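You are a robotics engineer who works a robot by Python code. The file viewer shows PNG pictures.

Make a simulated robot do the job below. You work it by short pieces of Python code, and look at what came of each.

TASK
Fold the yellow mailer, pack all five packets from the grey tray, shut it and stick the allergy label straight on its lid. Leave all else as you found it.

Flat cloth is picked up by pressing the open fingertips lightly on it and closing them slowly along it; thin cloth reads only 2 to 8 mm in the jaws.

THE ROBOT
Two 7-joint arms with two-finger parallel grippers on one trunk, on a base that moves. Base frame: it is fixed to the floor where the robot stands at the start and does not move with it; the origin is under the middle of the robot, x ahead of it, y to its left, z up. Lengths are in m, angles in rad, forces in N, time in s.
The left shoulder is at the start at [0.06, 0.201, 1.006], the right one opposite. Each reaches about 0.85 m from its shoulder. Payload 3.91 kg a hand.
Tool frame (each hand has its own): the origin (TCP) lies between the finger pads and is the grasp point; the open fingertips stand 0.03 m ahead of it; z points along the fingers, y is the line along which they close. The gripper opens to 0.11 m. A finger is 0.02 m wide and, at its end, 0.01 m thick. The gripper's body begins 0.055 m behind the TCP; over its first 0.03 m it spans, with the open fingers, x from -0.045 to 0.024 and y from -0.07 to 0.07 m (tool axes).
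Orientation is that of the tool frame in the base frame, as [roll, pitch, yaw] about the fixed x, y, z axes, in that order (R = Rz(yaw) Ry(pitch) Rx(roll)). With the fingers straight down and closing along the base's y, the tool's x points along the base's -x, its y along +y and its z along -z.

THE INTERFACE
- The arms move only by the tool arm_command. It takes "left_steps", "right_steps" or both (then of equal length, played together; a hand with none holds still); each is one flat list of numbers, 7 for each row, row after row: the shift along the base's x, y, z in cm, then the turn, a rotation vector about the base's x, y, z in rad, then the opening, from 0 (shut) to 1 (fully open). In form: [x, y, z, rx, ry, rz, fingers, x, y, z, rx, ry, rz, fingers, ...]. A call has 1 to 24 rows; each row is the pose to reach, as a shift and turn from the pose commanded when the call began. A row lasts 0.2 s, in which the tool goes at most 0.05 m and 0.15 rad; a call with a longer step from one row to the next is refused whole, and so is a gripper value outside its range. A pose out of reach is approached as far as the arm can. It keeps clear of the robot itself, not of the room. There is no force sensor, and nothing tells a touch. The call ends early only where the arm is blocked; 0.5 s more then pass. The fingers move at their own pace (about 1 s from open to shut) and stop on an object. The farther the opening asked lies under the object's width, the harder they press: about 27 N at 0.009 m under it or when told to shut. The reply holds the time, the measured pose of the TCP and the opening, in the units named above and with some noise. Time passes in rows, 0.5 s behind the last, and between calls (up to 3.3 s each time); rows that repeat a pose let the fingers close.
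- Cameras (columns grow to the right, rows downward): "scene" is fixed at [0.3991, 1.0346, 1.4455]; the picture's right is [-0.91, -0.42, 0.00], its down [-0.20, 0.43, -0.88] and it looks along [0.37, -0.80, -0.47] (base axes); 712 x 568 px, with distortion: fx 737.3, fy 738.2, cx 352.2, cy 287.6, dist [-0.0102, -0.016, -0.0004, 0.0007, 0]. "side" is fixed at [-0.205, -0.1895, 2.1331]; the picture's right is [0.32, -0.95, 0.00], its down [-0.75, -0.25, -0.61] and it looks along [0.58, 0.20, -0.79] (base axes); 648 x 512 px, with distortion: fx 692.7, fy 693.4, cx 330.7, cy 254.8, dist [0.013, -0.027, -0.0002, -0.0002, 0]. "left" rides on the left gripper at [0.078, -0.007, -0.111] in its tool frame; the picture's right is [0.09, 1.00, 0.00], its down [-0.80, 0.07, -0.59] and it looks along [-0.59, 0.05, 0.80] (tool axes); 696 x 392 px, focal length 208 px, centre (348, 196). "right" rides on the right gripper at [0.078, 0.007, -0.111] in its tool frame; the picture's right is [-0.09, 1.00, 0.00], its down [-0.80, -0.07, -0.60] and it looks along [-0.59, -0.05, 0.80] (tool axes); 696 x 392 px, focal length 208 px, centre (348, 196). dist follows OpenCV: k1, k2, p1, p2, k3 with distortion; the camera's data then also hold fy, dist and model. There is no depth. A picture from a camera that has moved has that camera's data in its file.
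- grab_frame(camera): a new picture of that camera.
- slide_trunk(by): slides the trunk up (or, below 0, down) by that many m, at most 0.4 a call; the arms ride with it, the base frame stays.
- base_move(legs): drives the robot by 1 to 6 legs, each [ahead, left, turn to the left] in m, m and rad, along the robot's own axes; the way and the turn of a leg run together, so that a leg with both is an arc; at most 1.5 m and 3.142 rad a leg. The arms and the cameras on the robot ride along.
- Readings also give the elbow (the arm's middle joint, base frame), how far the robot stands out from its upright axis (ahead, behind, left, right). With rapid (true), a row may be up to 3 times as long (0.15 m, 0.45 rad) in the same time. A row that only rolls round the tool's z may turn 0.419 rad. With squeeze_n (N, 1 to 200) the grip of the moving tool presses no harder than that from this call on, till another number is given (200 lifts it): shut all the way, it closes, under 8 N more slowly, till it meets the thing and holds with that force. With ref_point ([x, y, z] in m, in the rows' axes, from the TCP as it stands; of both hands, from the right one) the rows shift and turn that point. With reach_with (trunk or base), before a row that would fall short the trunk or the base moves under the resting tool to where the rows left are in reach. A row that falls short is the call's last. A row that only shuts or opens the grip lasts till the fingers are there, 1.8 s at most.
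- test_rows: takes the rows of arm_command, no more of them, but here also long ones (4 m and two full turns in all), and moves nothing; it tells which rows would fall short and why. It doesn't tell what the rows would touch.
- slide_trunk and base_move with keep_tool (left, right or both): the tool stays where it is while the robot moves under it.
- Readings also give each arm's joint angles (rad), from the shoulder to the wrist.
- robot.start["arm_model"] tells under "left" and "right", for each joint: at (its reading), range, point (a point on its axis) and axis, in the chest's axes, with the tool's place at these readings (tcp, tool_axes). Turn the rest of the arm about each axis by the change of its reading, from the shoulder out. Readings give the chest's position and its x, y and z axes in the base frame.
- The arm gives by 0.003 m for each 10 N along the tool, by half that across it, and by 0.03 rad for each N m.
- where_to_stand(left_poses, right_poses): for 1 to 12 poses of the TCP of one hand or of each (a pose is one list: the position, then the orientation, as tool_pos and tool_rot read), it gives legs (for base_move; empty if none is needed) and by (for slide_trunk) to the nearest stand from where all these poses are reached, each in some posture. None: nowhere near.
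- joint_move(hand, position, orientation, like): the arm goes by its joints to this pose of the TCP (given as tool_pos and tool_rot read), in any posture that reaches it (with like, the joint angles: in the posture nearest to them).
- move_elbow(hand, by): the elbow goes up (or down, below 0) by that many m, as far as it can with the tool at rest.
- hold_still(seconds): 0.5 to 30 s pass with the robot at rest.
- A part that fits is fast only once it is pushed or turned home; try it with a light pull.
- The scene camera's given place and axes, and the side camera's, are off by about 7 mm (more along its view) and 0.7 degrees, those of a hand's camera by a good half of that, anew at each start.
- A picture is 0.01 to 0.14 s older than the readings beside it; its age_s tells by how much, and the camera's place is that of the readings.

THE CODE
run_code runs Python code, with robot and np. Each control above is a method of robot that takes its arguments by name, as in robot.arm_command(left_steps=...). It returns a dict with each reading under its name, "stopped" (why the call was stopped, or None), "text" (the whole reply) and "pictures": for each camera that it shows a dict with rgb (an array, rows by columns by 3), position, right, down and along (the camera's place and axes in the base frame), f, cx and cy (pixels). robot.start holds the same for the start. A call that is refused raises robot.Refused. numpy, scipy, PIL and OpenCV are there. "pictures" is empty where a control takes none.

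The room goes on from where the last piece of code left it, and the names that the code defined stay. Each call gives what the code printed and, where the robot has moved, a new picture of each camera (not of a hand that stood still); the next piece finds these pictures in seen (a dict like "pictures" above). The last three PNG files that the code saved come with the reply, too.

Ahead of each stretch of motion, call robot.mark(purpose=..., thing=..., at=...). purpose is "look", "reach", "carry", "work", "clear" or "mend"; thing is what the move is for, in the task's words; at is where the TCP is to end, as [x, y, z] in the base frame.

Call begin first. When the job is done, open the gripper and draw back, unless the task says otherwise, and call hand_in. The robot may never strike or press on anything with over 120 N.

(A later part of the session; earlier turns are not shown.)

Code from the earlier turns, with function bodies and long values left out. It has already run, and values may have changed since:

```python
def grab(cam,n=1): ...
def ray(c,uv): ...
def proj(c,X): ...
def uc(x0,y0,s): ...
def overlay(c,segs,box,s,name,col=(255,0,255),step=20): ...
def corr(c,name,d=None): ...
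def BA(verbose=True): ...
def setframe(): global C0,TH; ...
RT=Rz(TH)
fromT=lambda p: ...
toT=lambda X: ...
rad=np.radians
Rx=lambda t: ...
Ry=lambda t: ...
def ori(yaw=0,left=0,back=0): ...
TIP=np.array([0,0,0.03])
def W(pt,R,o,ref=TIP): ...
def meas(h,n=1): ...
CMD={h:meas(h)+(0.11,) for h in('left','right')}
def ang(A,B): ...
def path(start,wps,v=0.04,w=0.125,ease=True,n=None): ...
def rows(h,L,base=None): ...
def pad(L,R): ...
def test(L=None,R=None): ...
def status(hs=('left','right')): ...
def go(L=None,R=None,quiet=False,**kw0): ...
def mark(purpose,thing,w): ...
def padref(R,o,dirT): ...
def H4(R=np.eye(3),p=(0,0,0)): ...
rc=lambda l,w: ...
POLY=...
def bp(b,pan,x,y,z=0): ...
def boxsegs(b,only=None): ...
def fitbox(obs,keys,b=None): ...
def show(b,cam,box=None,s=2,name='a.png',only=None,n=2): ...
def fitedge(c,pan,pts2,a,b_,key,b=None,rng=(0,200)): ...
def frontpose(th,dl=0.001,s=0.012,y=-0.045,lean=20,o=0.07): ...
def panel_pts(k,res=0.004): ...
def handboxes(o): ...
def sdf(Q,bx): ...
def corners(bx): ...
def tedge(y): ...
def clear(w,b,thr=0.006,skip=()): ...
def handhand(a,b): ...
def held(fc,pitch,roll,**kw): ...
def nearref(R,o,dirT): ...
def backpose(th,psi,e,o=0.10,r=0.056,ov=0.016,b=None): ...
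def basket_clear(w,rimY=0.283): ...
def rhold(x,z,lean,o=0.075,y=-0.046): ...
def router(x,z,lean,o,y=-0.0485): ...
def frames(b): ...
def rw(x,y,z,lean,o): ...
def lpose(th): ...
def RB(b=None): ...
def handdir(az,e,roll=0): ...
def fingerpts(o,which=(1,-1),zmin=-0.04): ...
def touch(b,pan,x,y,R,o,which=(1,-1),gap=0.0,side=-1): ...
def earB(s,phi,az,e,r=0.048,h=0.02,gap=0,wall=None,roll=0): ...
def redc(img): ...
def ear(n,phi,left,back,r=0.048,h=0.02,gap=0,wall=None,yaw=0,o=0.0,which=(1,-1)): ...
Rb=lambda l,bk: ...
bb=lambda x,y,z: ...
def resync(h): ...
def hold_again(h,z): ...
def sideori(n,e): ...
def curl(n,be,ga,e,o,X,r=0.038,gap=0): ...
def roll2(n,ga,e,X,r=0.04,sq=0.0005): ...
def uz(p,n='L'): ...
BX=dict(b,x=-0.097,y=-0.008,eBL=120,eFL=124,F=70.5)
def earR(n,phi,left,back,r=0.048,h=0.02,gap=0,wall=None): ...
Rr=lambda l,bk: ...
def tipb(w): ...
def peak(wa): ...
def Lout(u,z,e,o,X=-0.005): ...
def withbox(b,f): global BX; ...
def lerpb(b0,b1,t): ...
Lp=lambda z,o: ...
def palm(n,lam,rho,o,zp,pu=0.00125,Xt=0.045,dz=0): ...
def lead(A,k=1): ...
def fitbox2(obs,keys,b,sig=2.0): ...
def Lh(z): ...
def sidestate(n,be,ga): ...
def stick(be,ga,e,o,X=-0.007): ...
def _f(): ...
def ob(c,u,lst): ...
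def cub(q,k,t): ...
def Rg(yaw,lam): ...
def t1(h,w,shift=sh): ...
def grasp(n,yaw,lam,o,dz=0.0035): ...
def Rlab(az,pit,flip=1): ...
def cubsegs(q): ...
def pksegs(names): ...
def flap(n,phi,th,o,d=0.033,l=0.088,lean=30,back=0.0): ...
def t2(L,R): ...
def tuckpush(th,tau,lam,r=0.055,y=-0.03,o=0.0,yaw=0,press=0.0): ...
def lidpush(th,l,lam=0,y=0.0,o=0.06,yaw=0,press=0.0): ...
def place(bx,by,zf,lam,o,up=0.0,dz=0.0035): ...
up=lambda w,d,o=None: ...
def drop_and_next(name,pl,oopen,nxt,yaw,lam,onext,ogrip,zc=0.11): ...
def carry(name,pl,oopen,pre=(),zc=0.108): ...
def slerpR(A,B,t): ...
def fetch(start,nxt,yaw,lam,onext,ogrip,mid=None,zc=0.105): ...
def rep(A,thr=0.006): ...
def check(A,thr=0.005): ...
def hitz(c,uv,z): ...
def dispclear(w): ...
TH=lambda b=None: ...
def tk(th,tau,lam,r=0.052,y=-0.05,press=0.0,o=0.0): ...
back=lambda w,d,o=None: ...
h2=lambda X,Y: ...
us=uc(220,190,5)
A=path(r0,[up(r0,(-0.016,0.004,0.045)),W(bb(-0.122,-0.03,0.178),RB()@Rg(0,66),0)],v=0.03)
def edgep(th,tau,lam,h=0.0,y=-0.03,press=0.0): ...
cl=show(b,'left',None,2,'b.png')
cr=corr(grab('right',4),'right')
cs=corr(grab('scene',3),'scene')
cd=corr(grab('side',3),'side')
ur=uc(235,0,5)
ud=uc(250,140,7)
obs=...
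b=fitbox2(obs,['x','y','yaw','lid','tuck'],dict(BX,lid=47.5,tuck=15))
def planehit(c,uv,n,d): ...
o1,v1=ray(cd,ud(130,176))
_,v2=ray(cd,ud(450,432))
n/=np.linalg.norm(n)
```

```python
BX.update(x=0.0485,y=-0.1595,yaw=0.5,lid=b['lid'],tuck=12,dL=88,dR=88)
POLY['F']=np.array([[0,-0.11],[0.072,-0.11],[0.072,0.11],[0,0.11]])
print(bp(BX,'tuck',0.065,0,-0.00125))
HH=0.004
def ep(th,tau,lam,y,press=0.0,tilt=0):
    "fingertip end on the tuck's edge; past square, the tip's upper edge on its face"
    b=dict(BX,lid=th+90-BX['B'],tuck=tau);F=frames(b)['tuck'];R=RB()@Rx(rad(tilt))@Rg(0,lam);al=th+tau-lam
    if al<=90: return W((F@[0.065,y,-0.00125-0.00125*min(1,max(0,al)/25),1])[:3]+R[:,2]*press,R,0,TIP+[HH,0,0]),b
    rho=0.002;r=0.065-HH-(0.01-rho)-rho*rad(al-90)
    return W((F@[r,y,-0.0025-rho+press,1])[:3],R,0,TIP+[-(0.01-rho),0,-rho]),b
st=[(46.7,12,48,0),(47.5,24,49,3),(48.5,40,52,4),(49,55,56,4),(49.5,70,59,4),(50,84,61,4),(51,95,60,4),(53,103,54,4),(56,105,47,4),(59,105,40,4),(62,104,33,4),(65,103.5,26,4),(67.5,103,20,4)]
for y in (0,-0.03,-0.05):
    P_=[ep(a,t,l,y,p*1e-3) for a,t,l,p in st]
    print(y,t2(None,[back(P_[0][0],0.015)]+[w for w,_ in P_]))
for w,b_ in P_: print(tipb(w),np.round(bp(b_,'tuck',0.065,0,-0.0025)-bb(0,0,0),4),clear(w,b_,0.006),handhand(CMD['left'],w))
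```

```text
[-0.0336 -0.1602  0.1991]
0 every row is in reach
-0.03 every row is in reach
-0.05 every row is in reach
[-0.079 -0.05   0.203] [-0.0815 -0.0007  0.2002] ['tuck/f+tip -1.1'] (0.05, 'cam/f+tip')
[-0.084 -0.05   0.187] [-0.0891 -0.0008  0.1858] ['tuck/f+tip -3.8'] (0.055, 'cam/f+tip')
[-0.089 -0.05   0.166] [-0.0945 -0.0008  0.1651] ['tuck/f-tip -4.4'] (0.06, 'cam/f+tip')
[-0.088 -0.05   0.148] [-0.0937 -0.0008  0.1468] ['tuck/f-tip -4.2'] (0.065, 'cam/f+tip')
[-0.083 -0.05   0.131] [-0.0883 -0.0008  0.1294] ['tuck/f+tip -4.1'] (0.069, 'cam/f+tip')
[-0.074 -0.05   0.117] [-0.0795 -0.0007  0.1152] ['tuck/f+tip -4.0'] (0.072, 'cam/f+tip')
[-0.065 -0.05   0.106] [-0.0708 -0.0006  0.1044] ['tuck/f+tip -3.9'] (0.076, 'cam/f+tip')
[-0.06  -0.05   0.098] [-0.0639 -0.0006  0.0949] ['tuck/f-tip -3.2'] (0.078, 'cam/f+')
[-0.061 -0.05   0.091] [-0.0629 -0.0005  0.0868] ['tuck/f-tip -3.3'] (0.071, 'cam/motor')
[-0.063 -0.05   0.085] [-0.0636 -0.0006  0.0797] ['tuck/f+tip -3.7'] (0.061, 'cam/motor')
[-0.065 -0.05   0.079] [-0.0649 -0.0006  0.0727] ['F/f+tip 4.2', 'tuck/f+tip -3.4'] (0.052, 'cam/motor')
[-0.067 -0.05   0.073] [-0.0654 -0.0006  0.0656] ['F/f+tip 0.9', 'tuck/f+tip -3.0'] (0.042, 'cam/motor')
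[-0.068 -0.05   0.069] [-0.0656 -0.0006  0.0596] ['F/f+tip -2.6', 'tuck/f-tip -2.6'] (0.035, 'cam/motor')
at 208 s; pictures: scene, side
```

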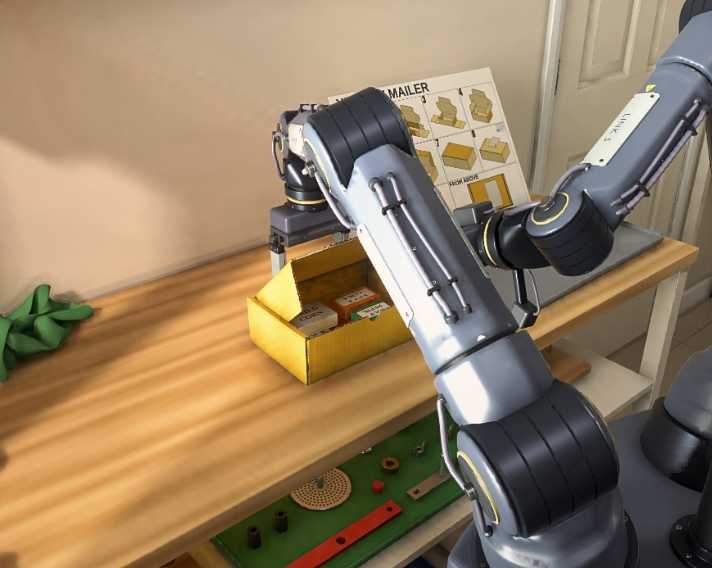

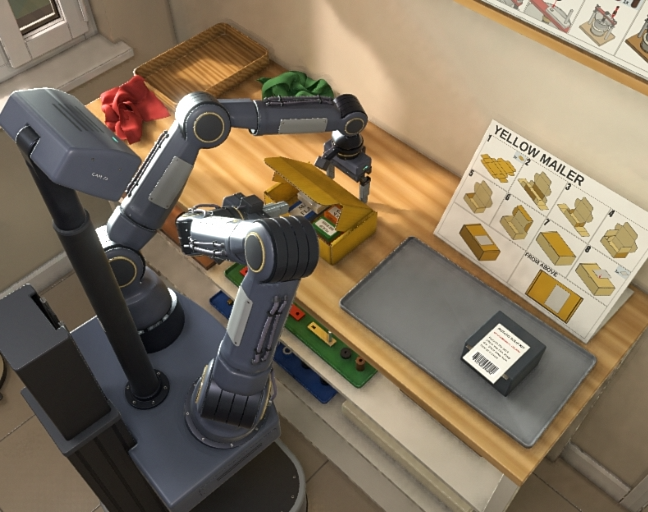

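```python
YN=0.002
e0,b0=ep(46.7,12,48,YN,-0.002)
A=path(CMD['right'],[back(e0,0.02),e0],v=0.03)
for w in A: print(tipb(w),clear(w,BX,0.006))
mark('mend','tuck flap of the mailer',e0);go(None,A)
cr=corr(grab('right',3),'right');overlay(cr,boxsegs(BX),(235,0,525,200),5,'a.png');cd=show(BX,'side',(250,140,400,280),7,'b.png')
p,R=meas('right')
for h in (0.01,0.007,0.004,0): print(h,proj(cr,fromT(p+R@[h,0,0.032])))
```

```text
[-0.12  -0.02   0.197] []
[-0.112 -0.007  0.213] []
[-0.102  0.001  0.218] []
[-0.087  0.002  0.212] []
[-0.081  0.002  0.204] ['tuck/f+tip 0.9']
t 209.7
left tip [ 0.135  -0.1641  0.0512] err mm [ 0.7 -1.   1.2] rot [-0.004  0.    -0.003] open 0.0998 q [-0.274, 0.929, 0.021, 1.0, -0.361, 1.33, 0.433] elb [-0.14 -0.04  0.36]
right tip [-0.0321 -0.1591  0.2033] err mm [ 0.1 -0.9 -0.6] rot [-0.002 -0.004  0.004] open 0.0 q [-0.564, 0.527, 0.628, 1.801, -1.344, 1.218, 1.649] elb [-0.27 -0.46  0.45]
0.01 [[348.3173 155.7755]]
0.007 [[348.6569 159.4566]]
0.004 [[348.9888 163.0541]]
0 [[349.4198 167.7258]]
at 210 s; pictures: scene, right, side, a.png, b.png
```

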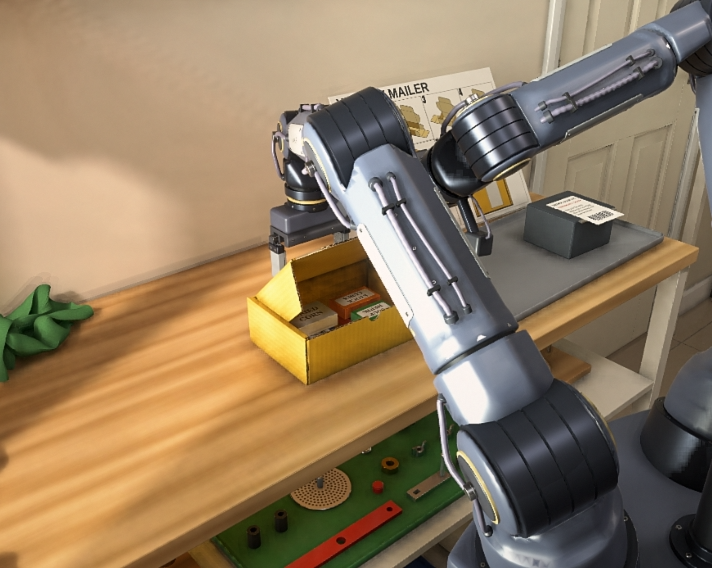

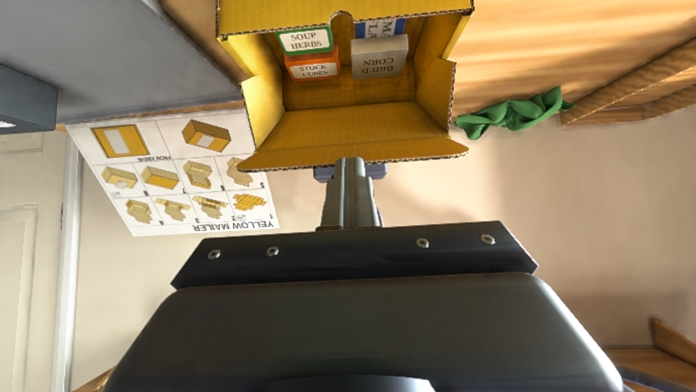

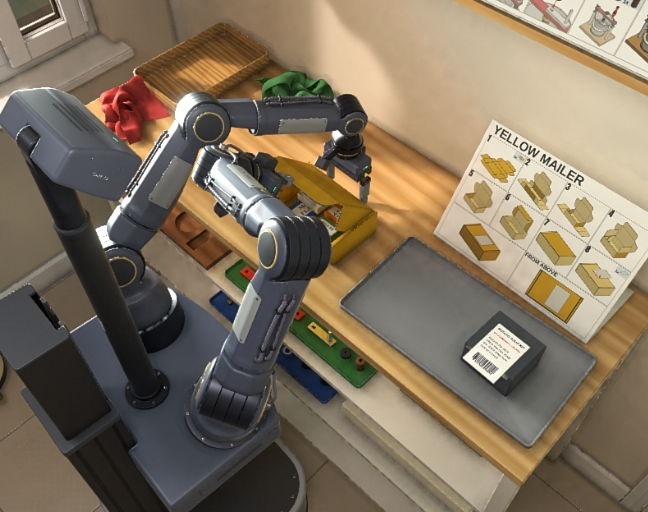

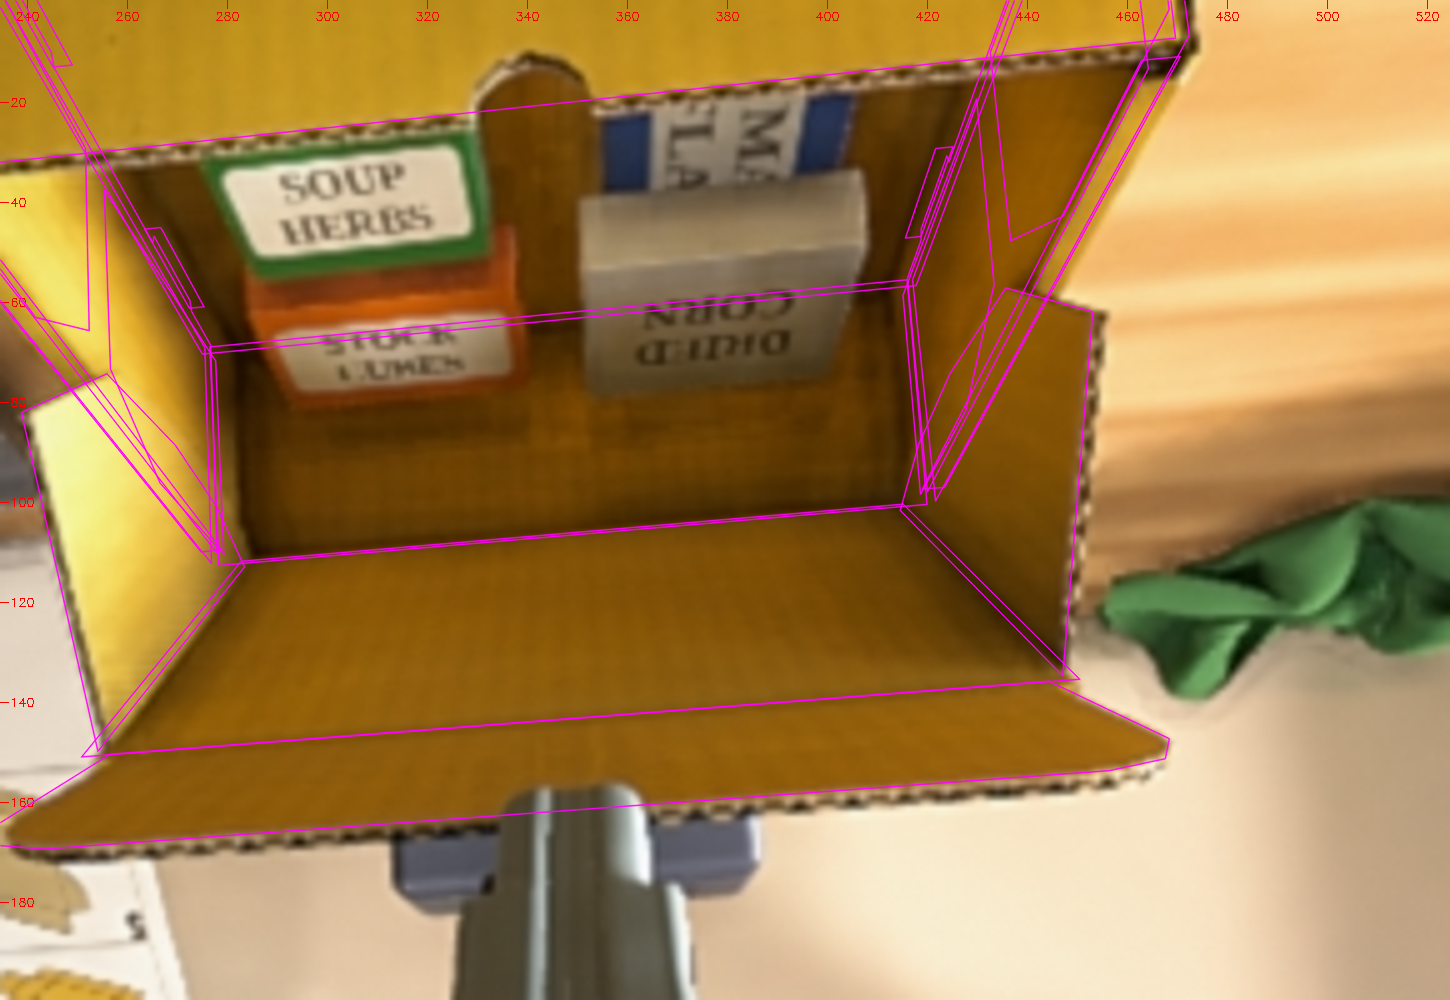

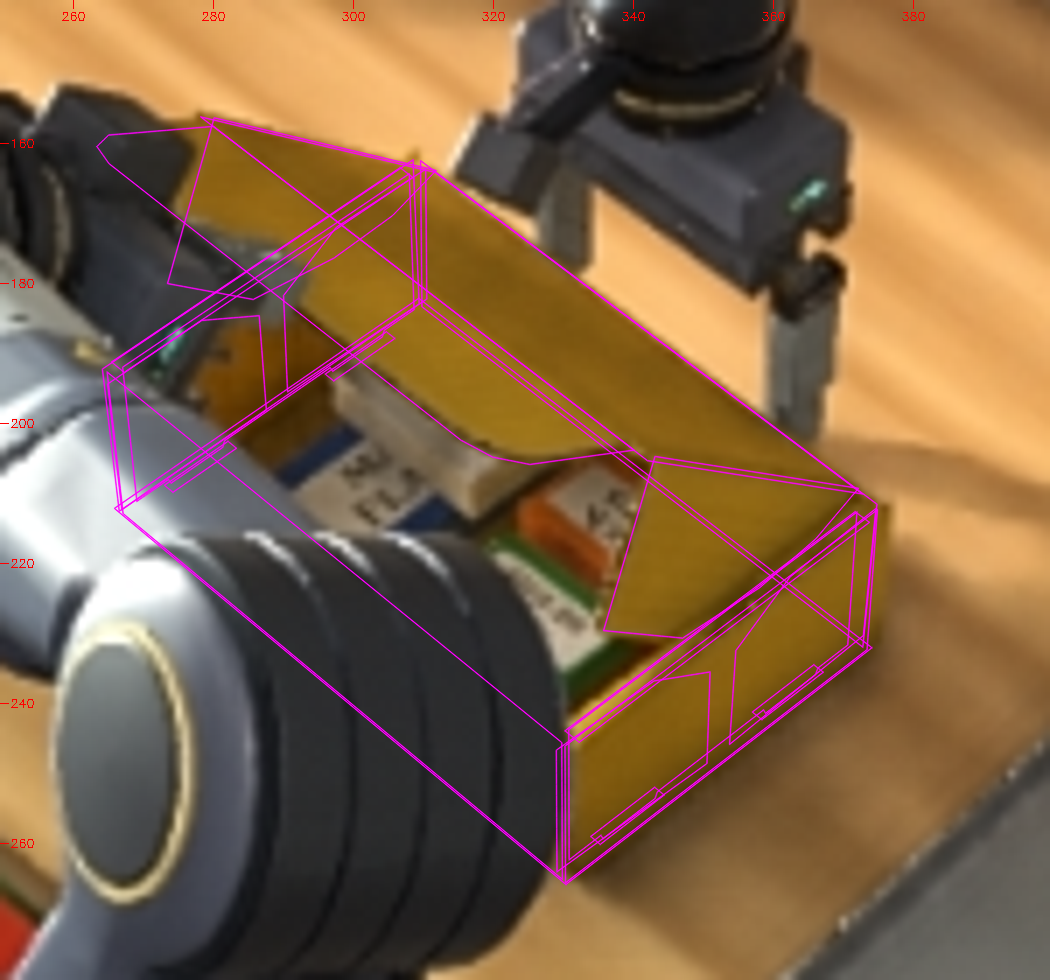

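```python
st1=[(47,16,48,2),(47.6,26,49,3.5),(48.3,38,52,4),(48.9,50,55,4),(49.3,62,57,4),(49.7,73,59,4),(50,80,60,4)]
P_=[ep(a,t,l,YN,p*1e-3) for a,t,l,p in st1]
mark('work','tuck flap of the mailer',P_[-1][0]);go(None,[w for w,_ in P_])
b=P_[-1][1]
cr=show(b,'right',None,2,'a.png');cl=show(b,'left',None,2,'b.png');cs=show(b,'scene',(220,190,460,400),5,'c.png')
```

```text
t 211.4
left tip [ 0.1374 -0.1623  0.0512] err mm [3.  0.8 1.2] rot [-0.003 -0.005 -0.005] open 0.0998 q [-0.274, 0.929, 0.021, 0.998, -0.363, 1.328, 0.431] elb [-0.14 -0.04  0.36]
right tip [-0.0311 -0.1595  0.1209] err mm [-2.6 -1.3  0.8] rot [ 0.001 -0.001  0.002] open 0.0 q [-0.66, 0.693, 0.475, 2.044, -1.775, 1.225, 2.168] elb [-0.25 -0.4   0.44]
at 211 s; pictures: scene, right, side, a.png, b.png, c.png
```

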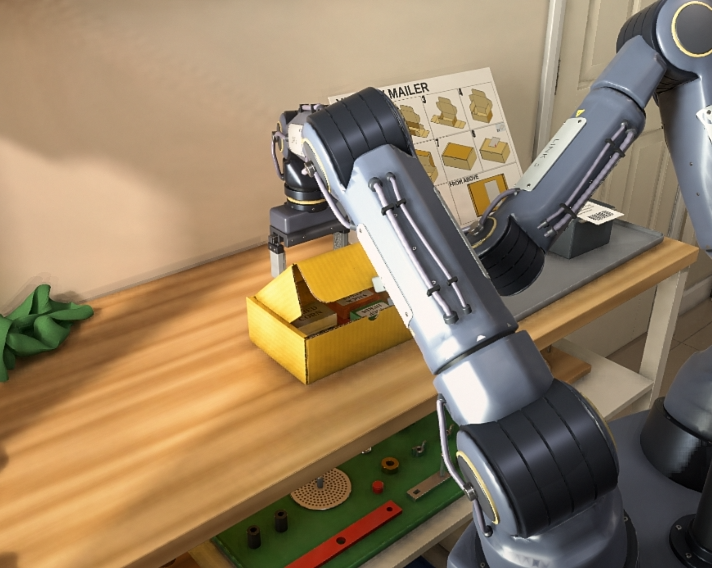

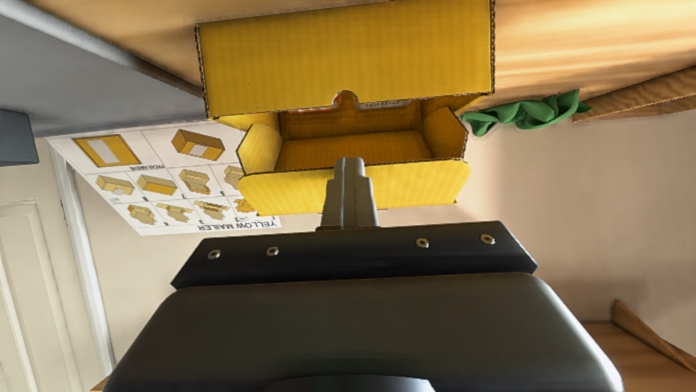

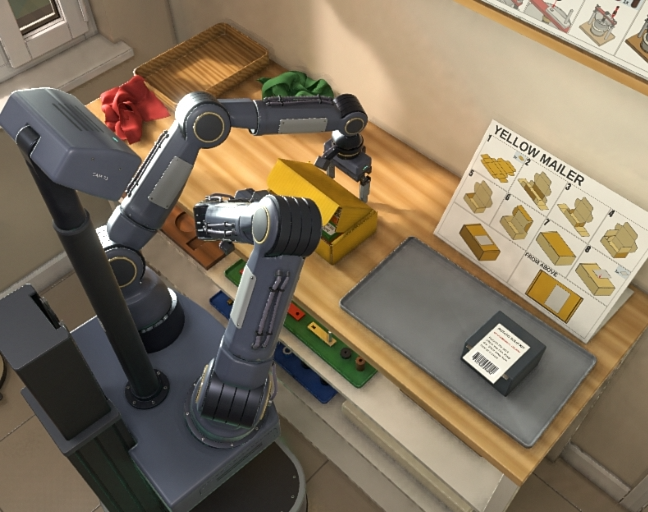

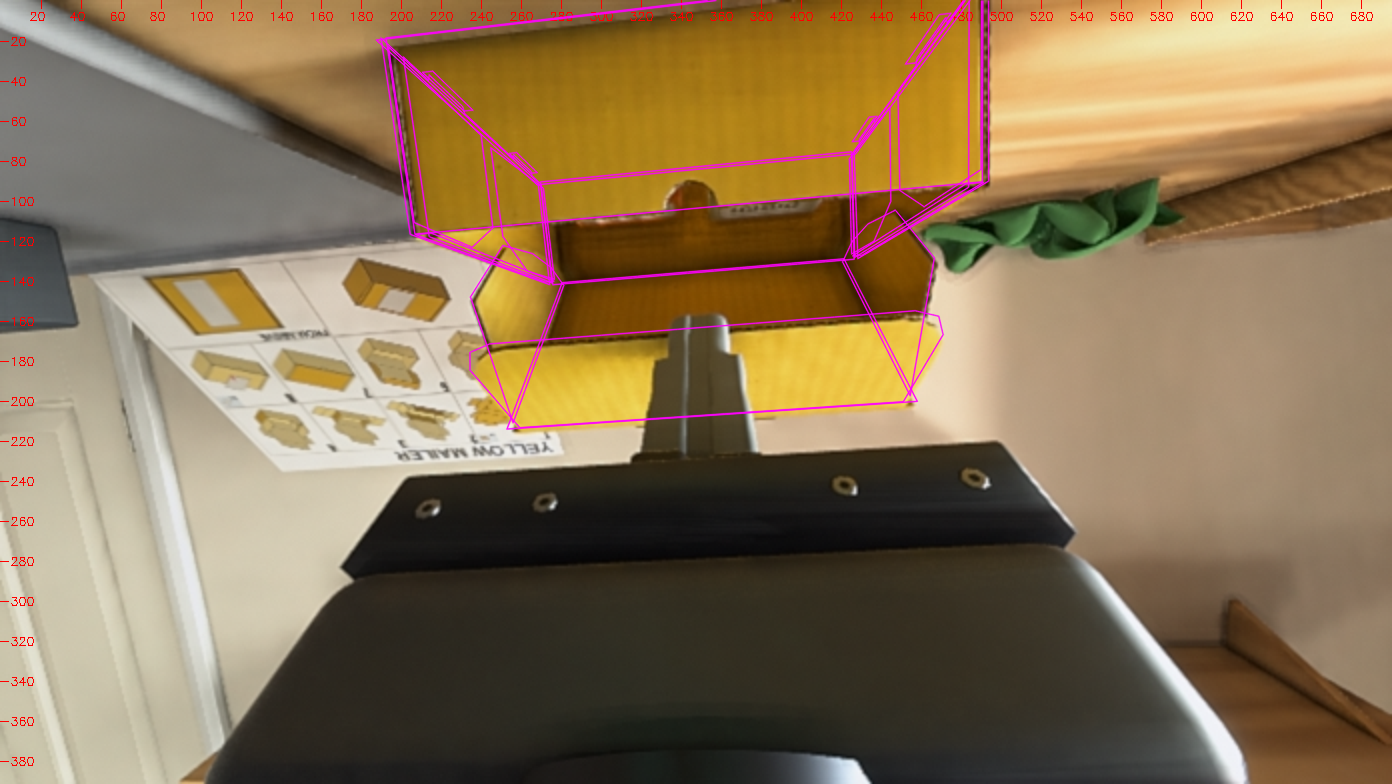

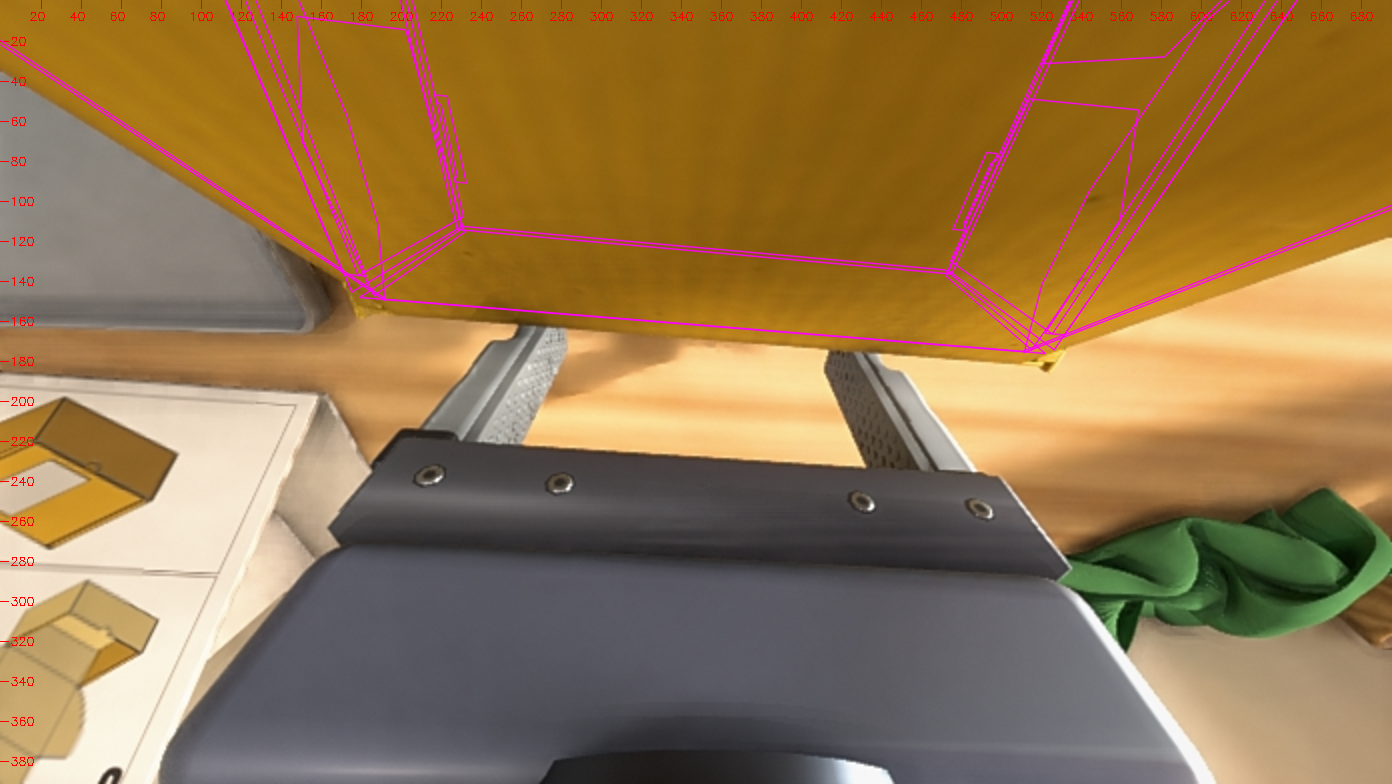

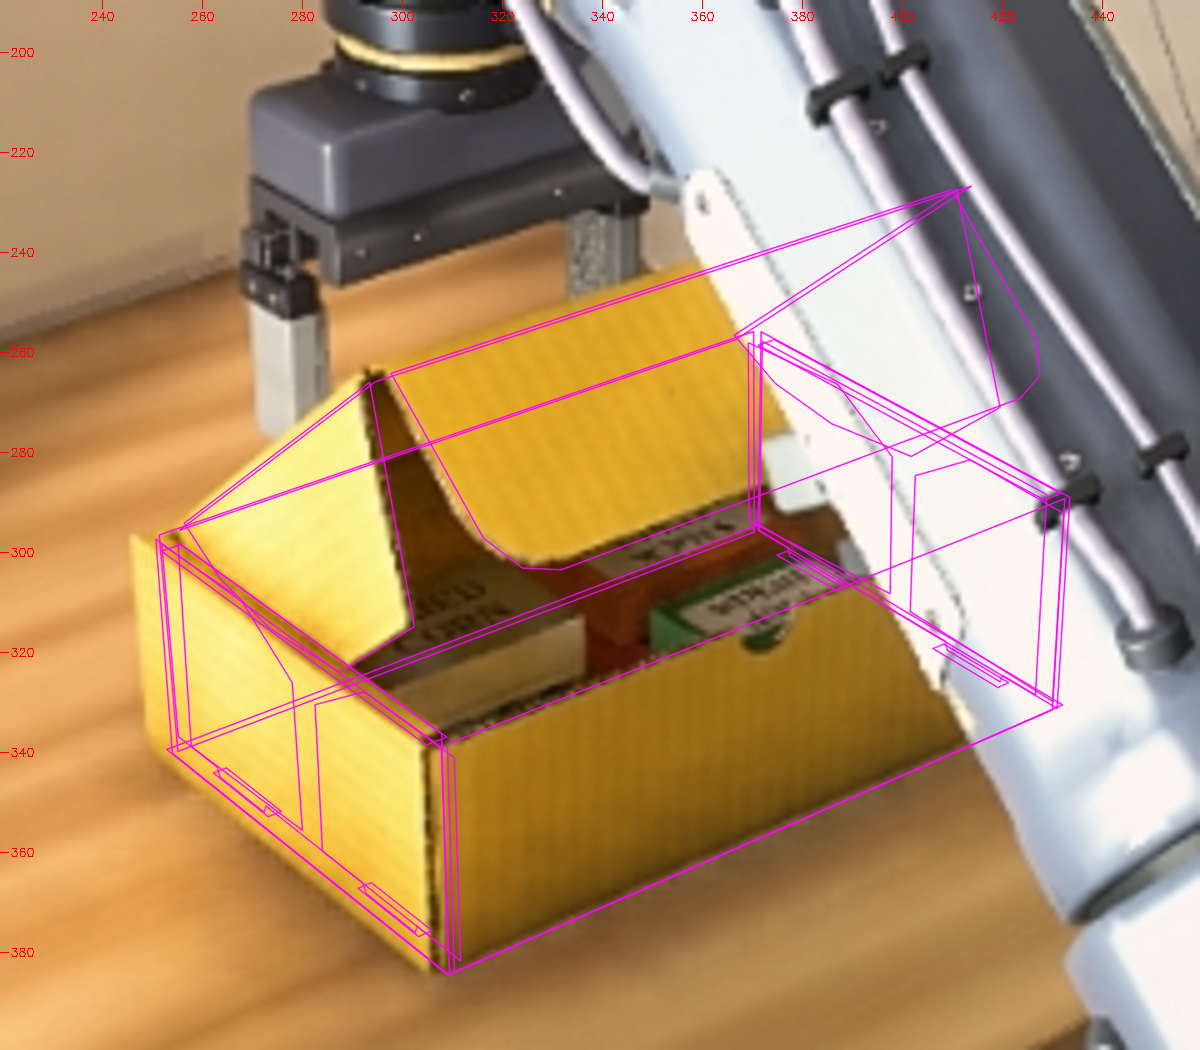

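```python
BX['x']=0.0503;HH=0.002
st2=[(50.2,88,60,3),(50.8,97,58,3),(52,103,53,3),(54,105,46,3),(56.5,105,39,3),(59,104.5,32,3),(60.5,104,28,3)]
P_=[ep(a,t,l,YN,p*1e-3) for a,t,l,p in st2]
print(tipb(CMD['right']))
for w,b_ in P_: print(tipb(w),np.round(bp(b_,'tuck',0.065,0,-0.0025)-bb(0,0,0),4),clear(w,b_,0.006),handhand(CMD['left'],w))
s=t2(None,[w for w,_ in P_]);print(s)
if s.startswith('every'):
    mark('work','tuck flap of the mailer',P_[-1][0]);go(None,[w for w,_ in P_])
    b=P_[-1][1]
    cr=show(b,'right',None,2,'a.png');overlay(cr,[],(250,90,450,230),7,'b.png');cs=show(b,'scene',(220,190,460,400),5,'c.png')
```

```text
[-0.079  0.002  0.12 ]
[-0.073  0.002  0.112] [-0.0764 -0.0007  0.1114] ['tuck/f+tip -2.9'] (0.073, 'cam/f+tip')
[-0.065  0.002  0.104] [-0.0688 -0.0006  0.1036] ['tuck/f+tip -2.9'] (0.075, 'cam/f+tip')
[-0.061  0.002  0.099] [-0.0635 -0.0006  0.0973] ['tuck/f-tip -2.6'] (0.076, 'cam/f+')
[-0.062  0.002  0.094] [-0.0623 -0.0005  0.0916] ['tuck/f+tip -2.2'] (0.068, 'cam/motor')
[-0.064  0.002  0.089] [-0.063  -0.0006  0.0856] ['tuck/f+tip -1.8'] (0.058, 'cam/motor')
[-0.066  0.002  0.085] [-0.0641 -0.0006  0.0798] ['tuck/f+tip -1.8'] (0.048, 'cam/motor')
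[-0.067  0.002  0.082] [-0.0648 -0.0006  0.0764] ['tuck/f-tip -2.0'] (0.042, 'cam/motor')
every row is in reach
t 213.2
left tip [ 0.1371 -0.1626  0.0511] err mm [2.7 0.5 1.1] rot [-0.003 -0.005 -0.005] open 0.0998 q [-0.274, 0.927, 0.021, 1.0, -0.363, 1.328, 0.433] elb [-0.14 -0.04  0.36]
right tip [-0.0172 -0.159   0.0814] err mm [-0.6 -1.  -0.4] rot [-0.004 -0.003  0.001] open 0.0 q [-0.414, 0.749, 0.614, 1.735, -1.197, 1.107, 1.532] elb [-0.2  -0.44  0.41]
at 213 s; pictures: scene, right, side, a.png, b.png, c.png
```

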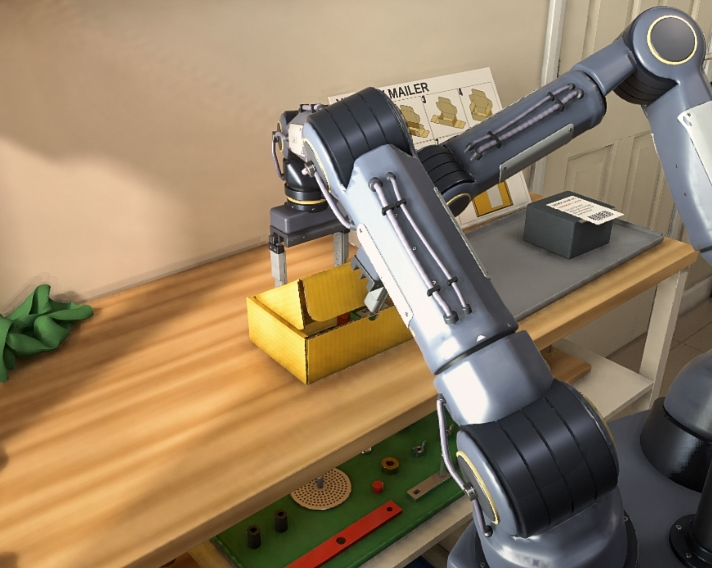

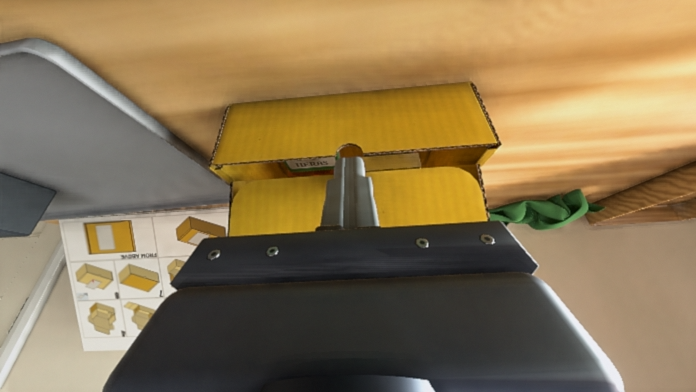

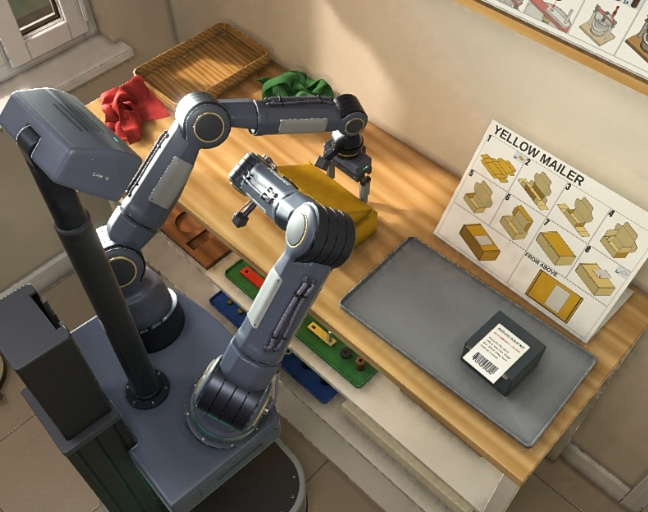

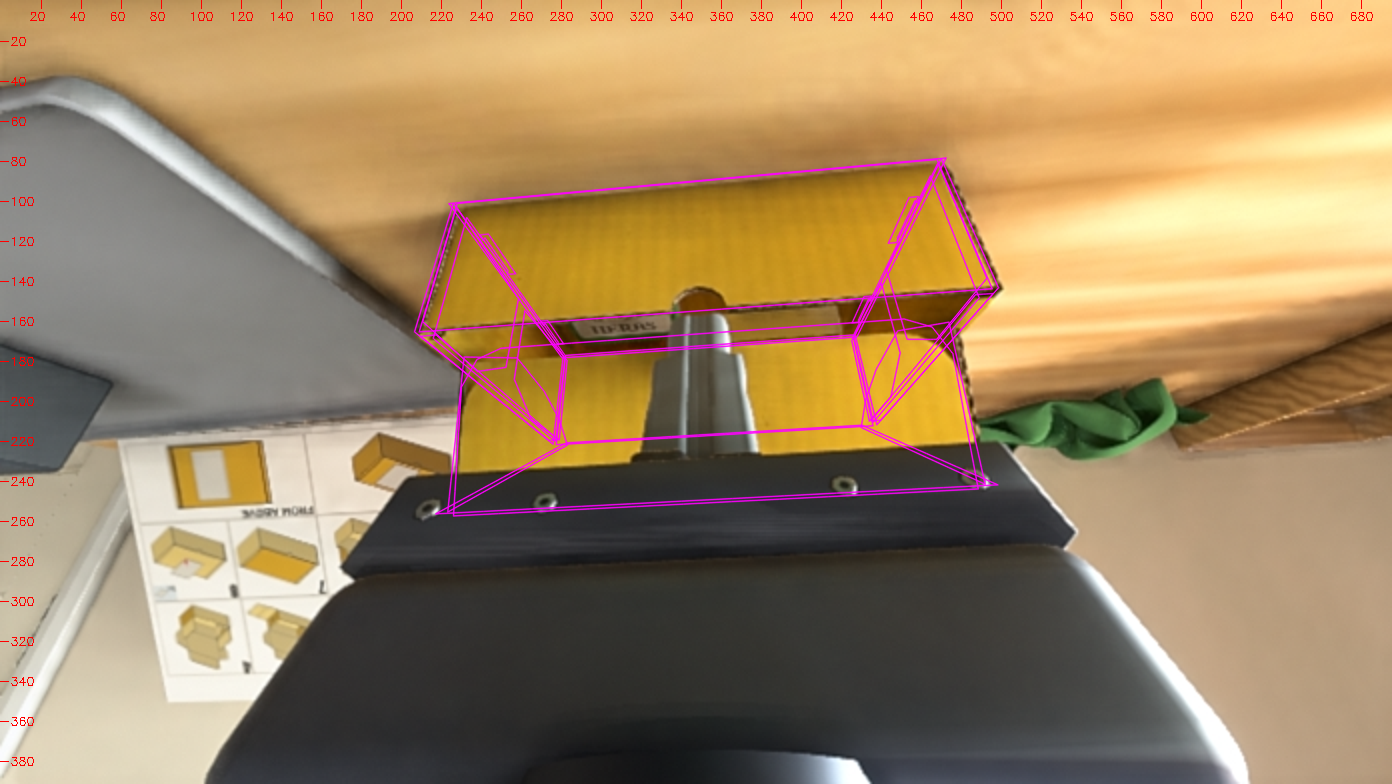

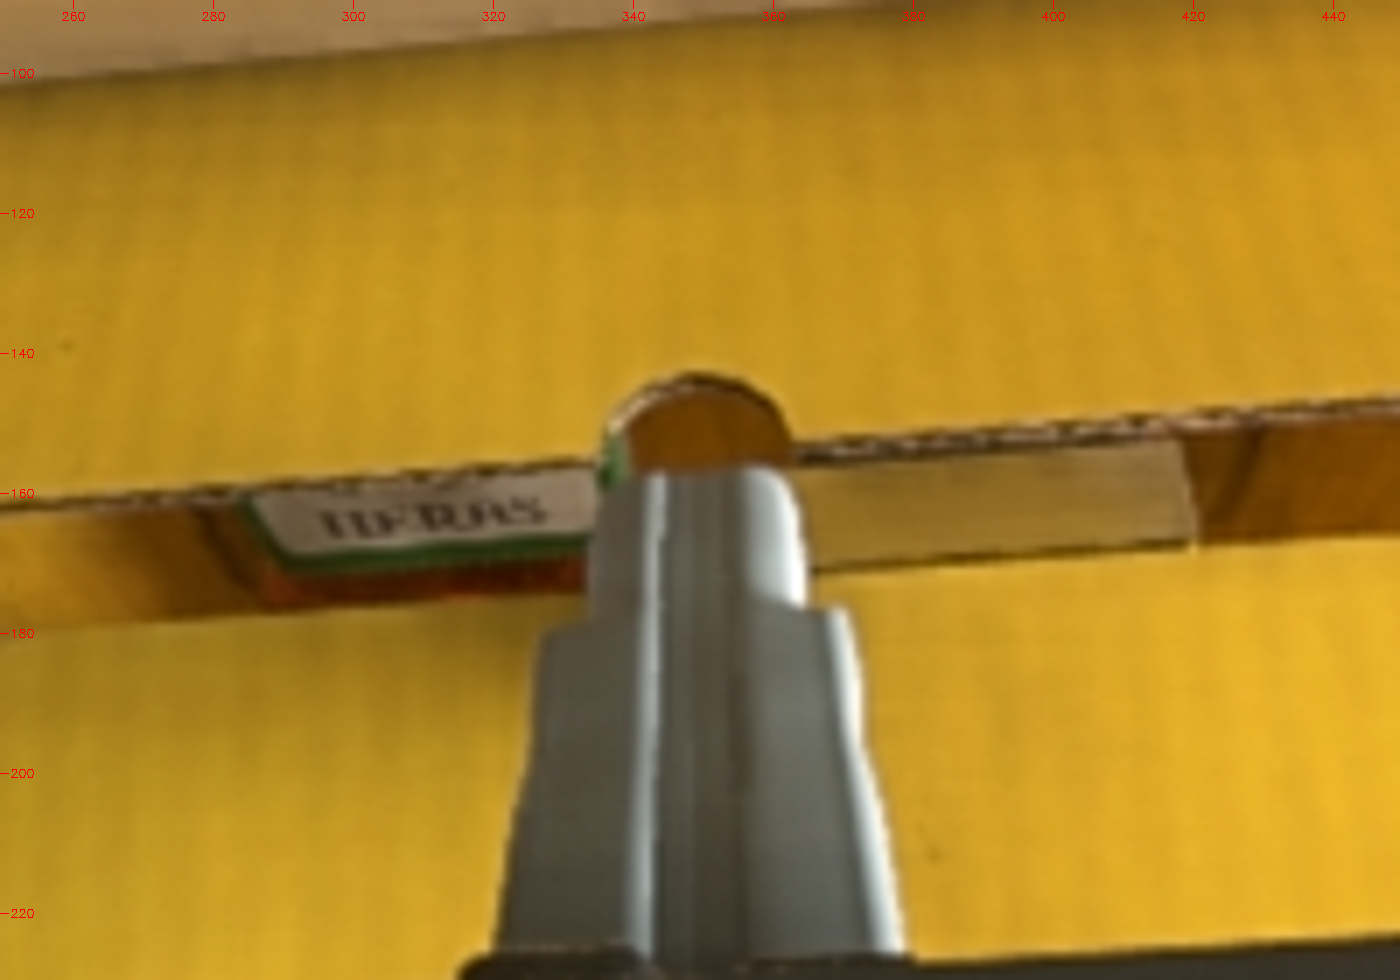

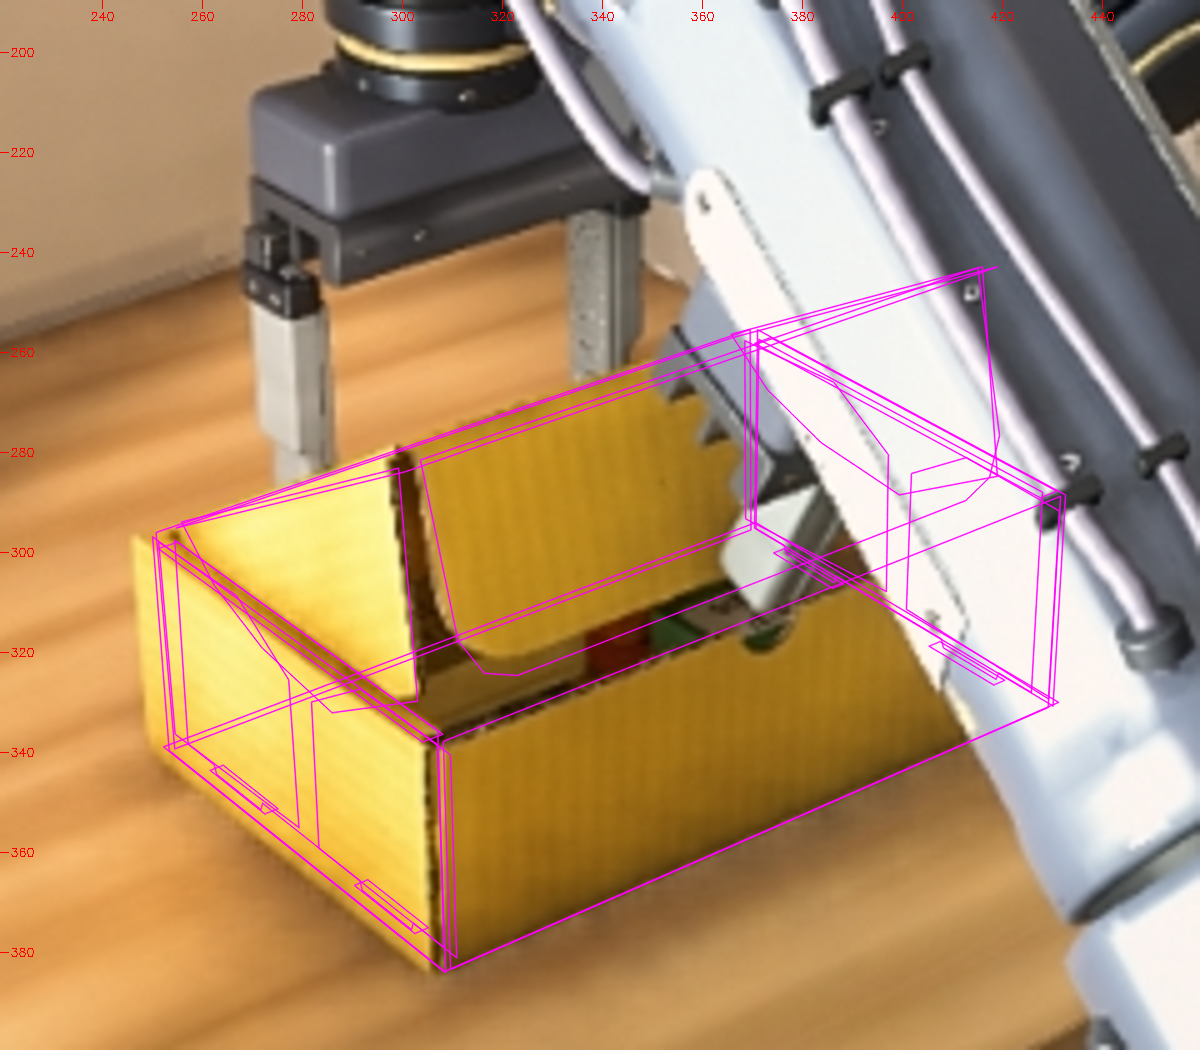

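```python
ub=uc(250,90,7)
o1,v1=ray(cs,us(540,650));_,v2=ray(cs,us(720,584));n=RT.T@np.cross(v1,v2);n/=np.linalg.norm(n)
E=[planehit(cr,ub(*p),n,n@toT(o1)) for p in((200,620),(560,594),(850,571),(1300,541))]
print([np.round(RB().T@(e-bb(0,0,0)),4) for e in E])
o1,v1=ray(cs,us(470,728));_,v2=ray(cs,us(860,584));n=RT.T@np.cross(v1,v2);n/=np.linalg.norm(n)
print('wall',[np.round(RB().T@(planehit(cr,ub(*p),n,n@toT(o1))-bb(0,0,0)),4) for p in((200,497),(560,470),(850,450),(1300,415))])
p,R=meas('right');print('upper edge',RB().T@(p+R@[-0.01,0,0.03]-bb(0,0,0)),'lower',RB().T@(p+R@[0.01,0,0.03]-bb(0,0,0)))
for th,ta in((58,108),(59,107),(59,109)): print(th,ta,bp(dict(BX,lid=th+90-BX['B'],tuck=ta),'tuck',0.065,0,-0.0025)-bb(0,0,0),proj(cs,fromT(bp(dict(BX,lid=th+90-BX['B']),'lid',0.138,0.103,-0.0025))),us(396,447))
overlay(cs,[],(340,270,410,330),14,'a.png')
```

```text
[array([-0.0976, -0.0401,  0.1035]), array([-0.0911, -0.0104,  0.0995]), array([-0.083 ,  0.0159,  0.0942]), array([-0.0762,  0.0605,  0.0902])]
wall [array([-0.8829,  0.3245,  0.67  ]), array([ 0.7058, -0.1353, -0.5015]), array([ 0.1916,  0.0409, -0.1216]), array([-0.0351,  0.0824,  0.0449])]
upper edge [-0.0587  0.0011  0.0861] lower [-0.0763  0.001   0.0767]
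58 108 [-0.0601 -0.0005  0.0811] [[298.4682 277.5557]] (298.8, 279.0)
59 107 [-0.0614 -0.0005  0.079 ] [[299.0832 279.3324]] (298.8, 279.0)
59 109 [-0.0592 -0.0005  0.0785] [[299.0832 279.3324]] (298.8, 279.0)
at 213 s; pictures: a.png
```

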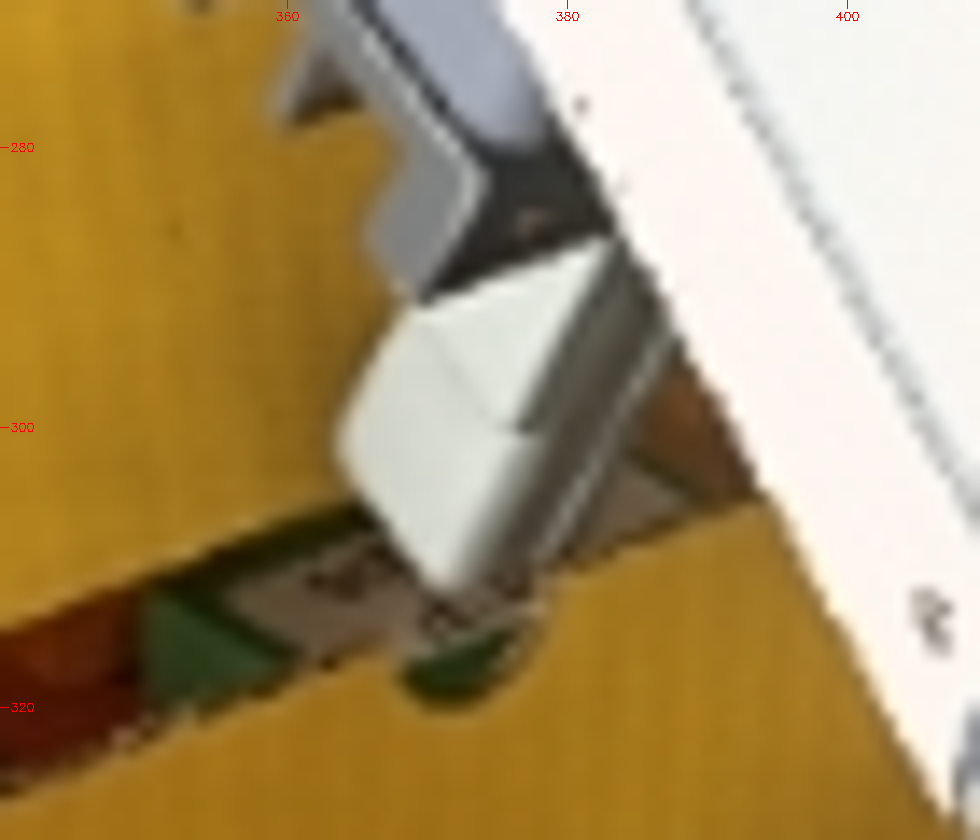

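```python
HH=-0.001
off=CMD['right'][0]-ep(58.8,107.5,28,YN,0.002)[0][0];print(off)
st3=[(61,106.5,23),(63.5,105.5,19),(65.5,104.5,16),(66.8,104,15)]
P_=[ep(a,t,l,YN,0.002) for a,t,l in st3];P_=[(up(w,off),b_) for w,b_ in P_]
for w,b_ in P_: print(tipb(w),np.round(bp(b_,'tuck',0.065,0,-0.0025)-bb(0,0,0),4),clear(w,b_,0.006),handhand(CMD['left'],w))
s=t2(None,[w for w,_ in P_]);print(s)
if s.startswith('every'):
    mark('work','tuck flap of the mailer',P_[-1][0]);go(None,[w for w,_ in P_])
    b=P_[-1][1]
    cr=show(b,'right',None,2,'a.png');overlay(cr,[],(250,90,450,230),7,'b.png');cs=show(b,'scene',(220,190,460,400),5,'c.png')
```

```text
[-0.002  -0.     -0.0005]
[-0.069  0.002  0.078] [-0.0621 -0.0005  0.0744] ['F/f+tip 5.8', 'tuck/f+tip -0.0'] (0.036, 'cam/motor')
[-0.07   0.002  0.073] [-0.0633 -0.0006  0.0687] ['F/f+tip 2.0', 'tuck/f-tip -0.1'] (0.032, 'cam/motor')
[-0.072  0.002  0.069] [-0.0642 -0.0006  0.0642] ['F/f+tip -1.3', 'tuck/f+tip -0.1'] (0.03, 'cam/motor')
[-0.072  0.002  0.066] [-0.0646 -0.0006  0.0611] ['F/f+tip -3.9', 'tuck/f+tip -0.1'] (0.029, 'cam/motor')
every row is in reach
t 214.3
left tip [ 0.1368 -0.1625  0.0511] err mm [2.4 0.6 1.1] rot [-0.003 -0.004 -0.005] open 0.0998 q [-0.274, 0.927, 0.021, 1.002, -0.363, 1.328, 0.433] elb [-0.14 -0.04  0.36]
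right tip [-0.023  -0.1589  0.0665] err mm [-1.  -0.8  0.7] rot [-0.001 -0.004  0.001] open 0.0 q [-0.342, 0.822, 0.663, 1.6, -0.997, 1.189, 1.333] elb [-0.18 -0.44  0.39]
at 214 s; pictures: scene, right, side, a.png, b.png, c.png
```

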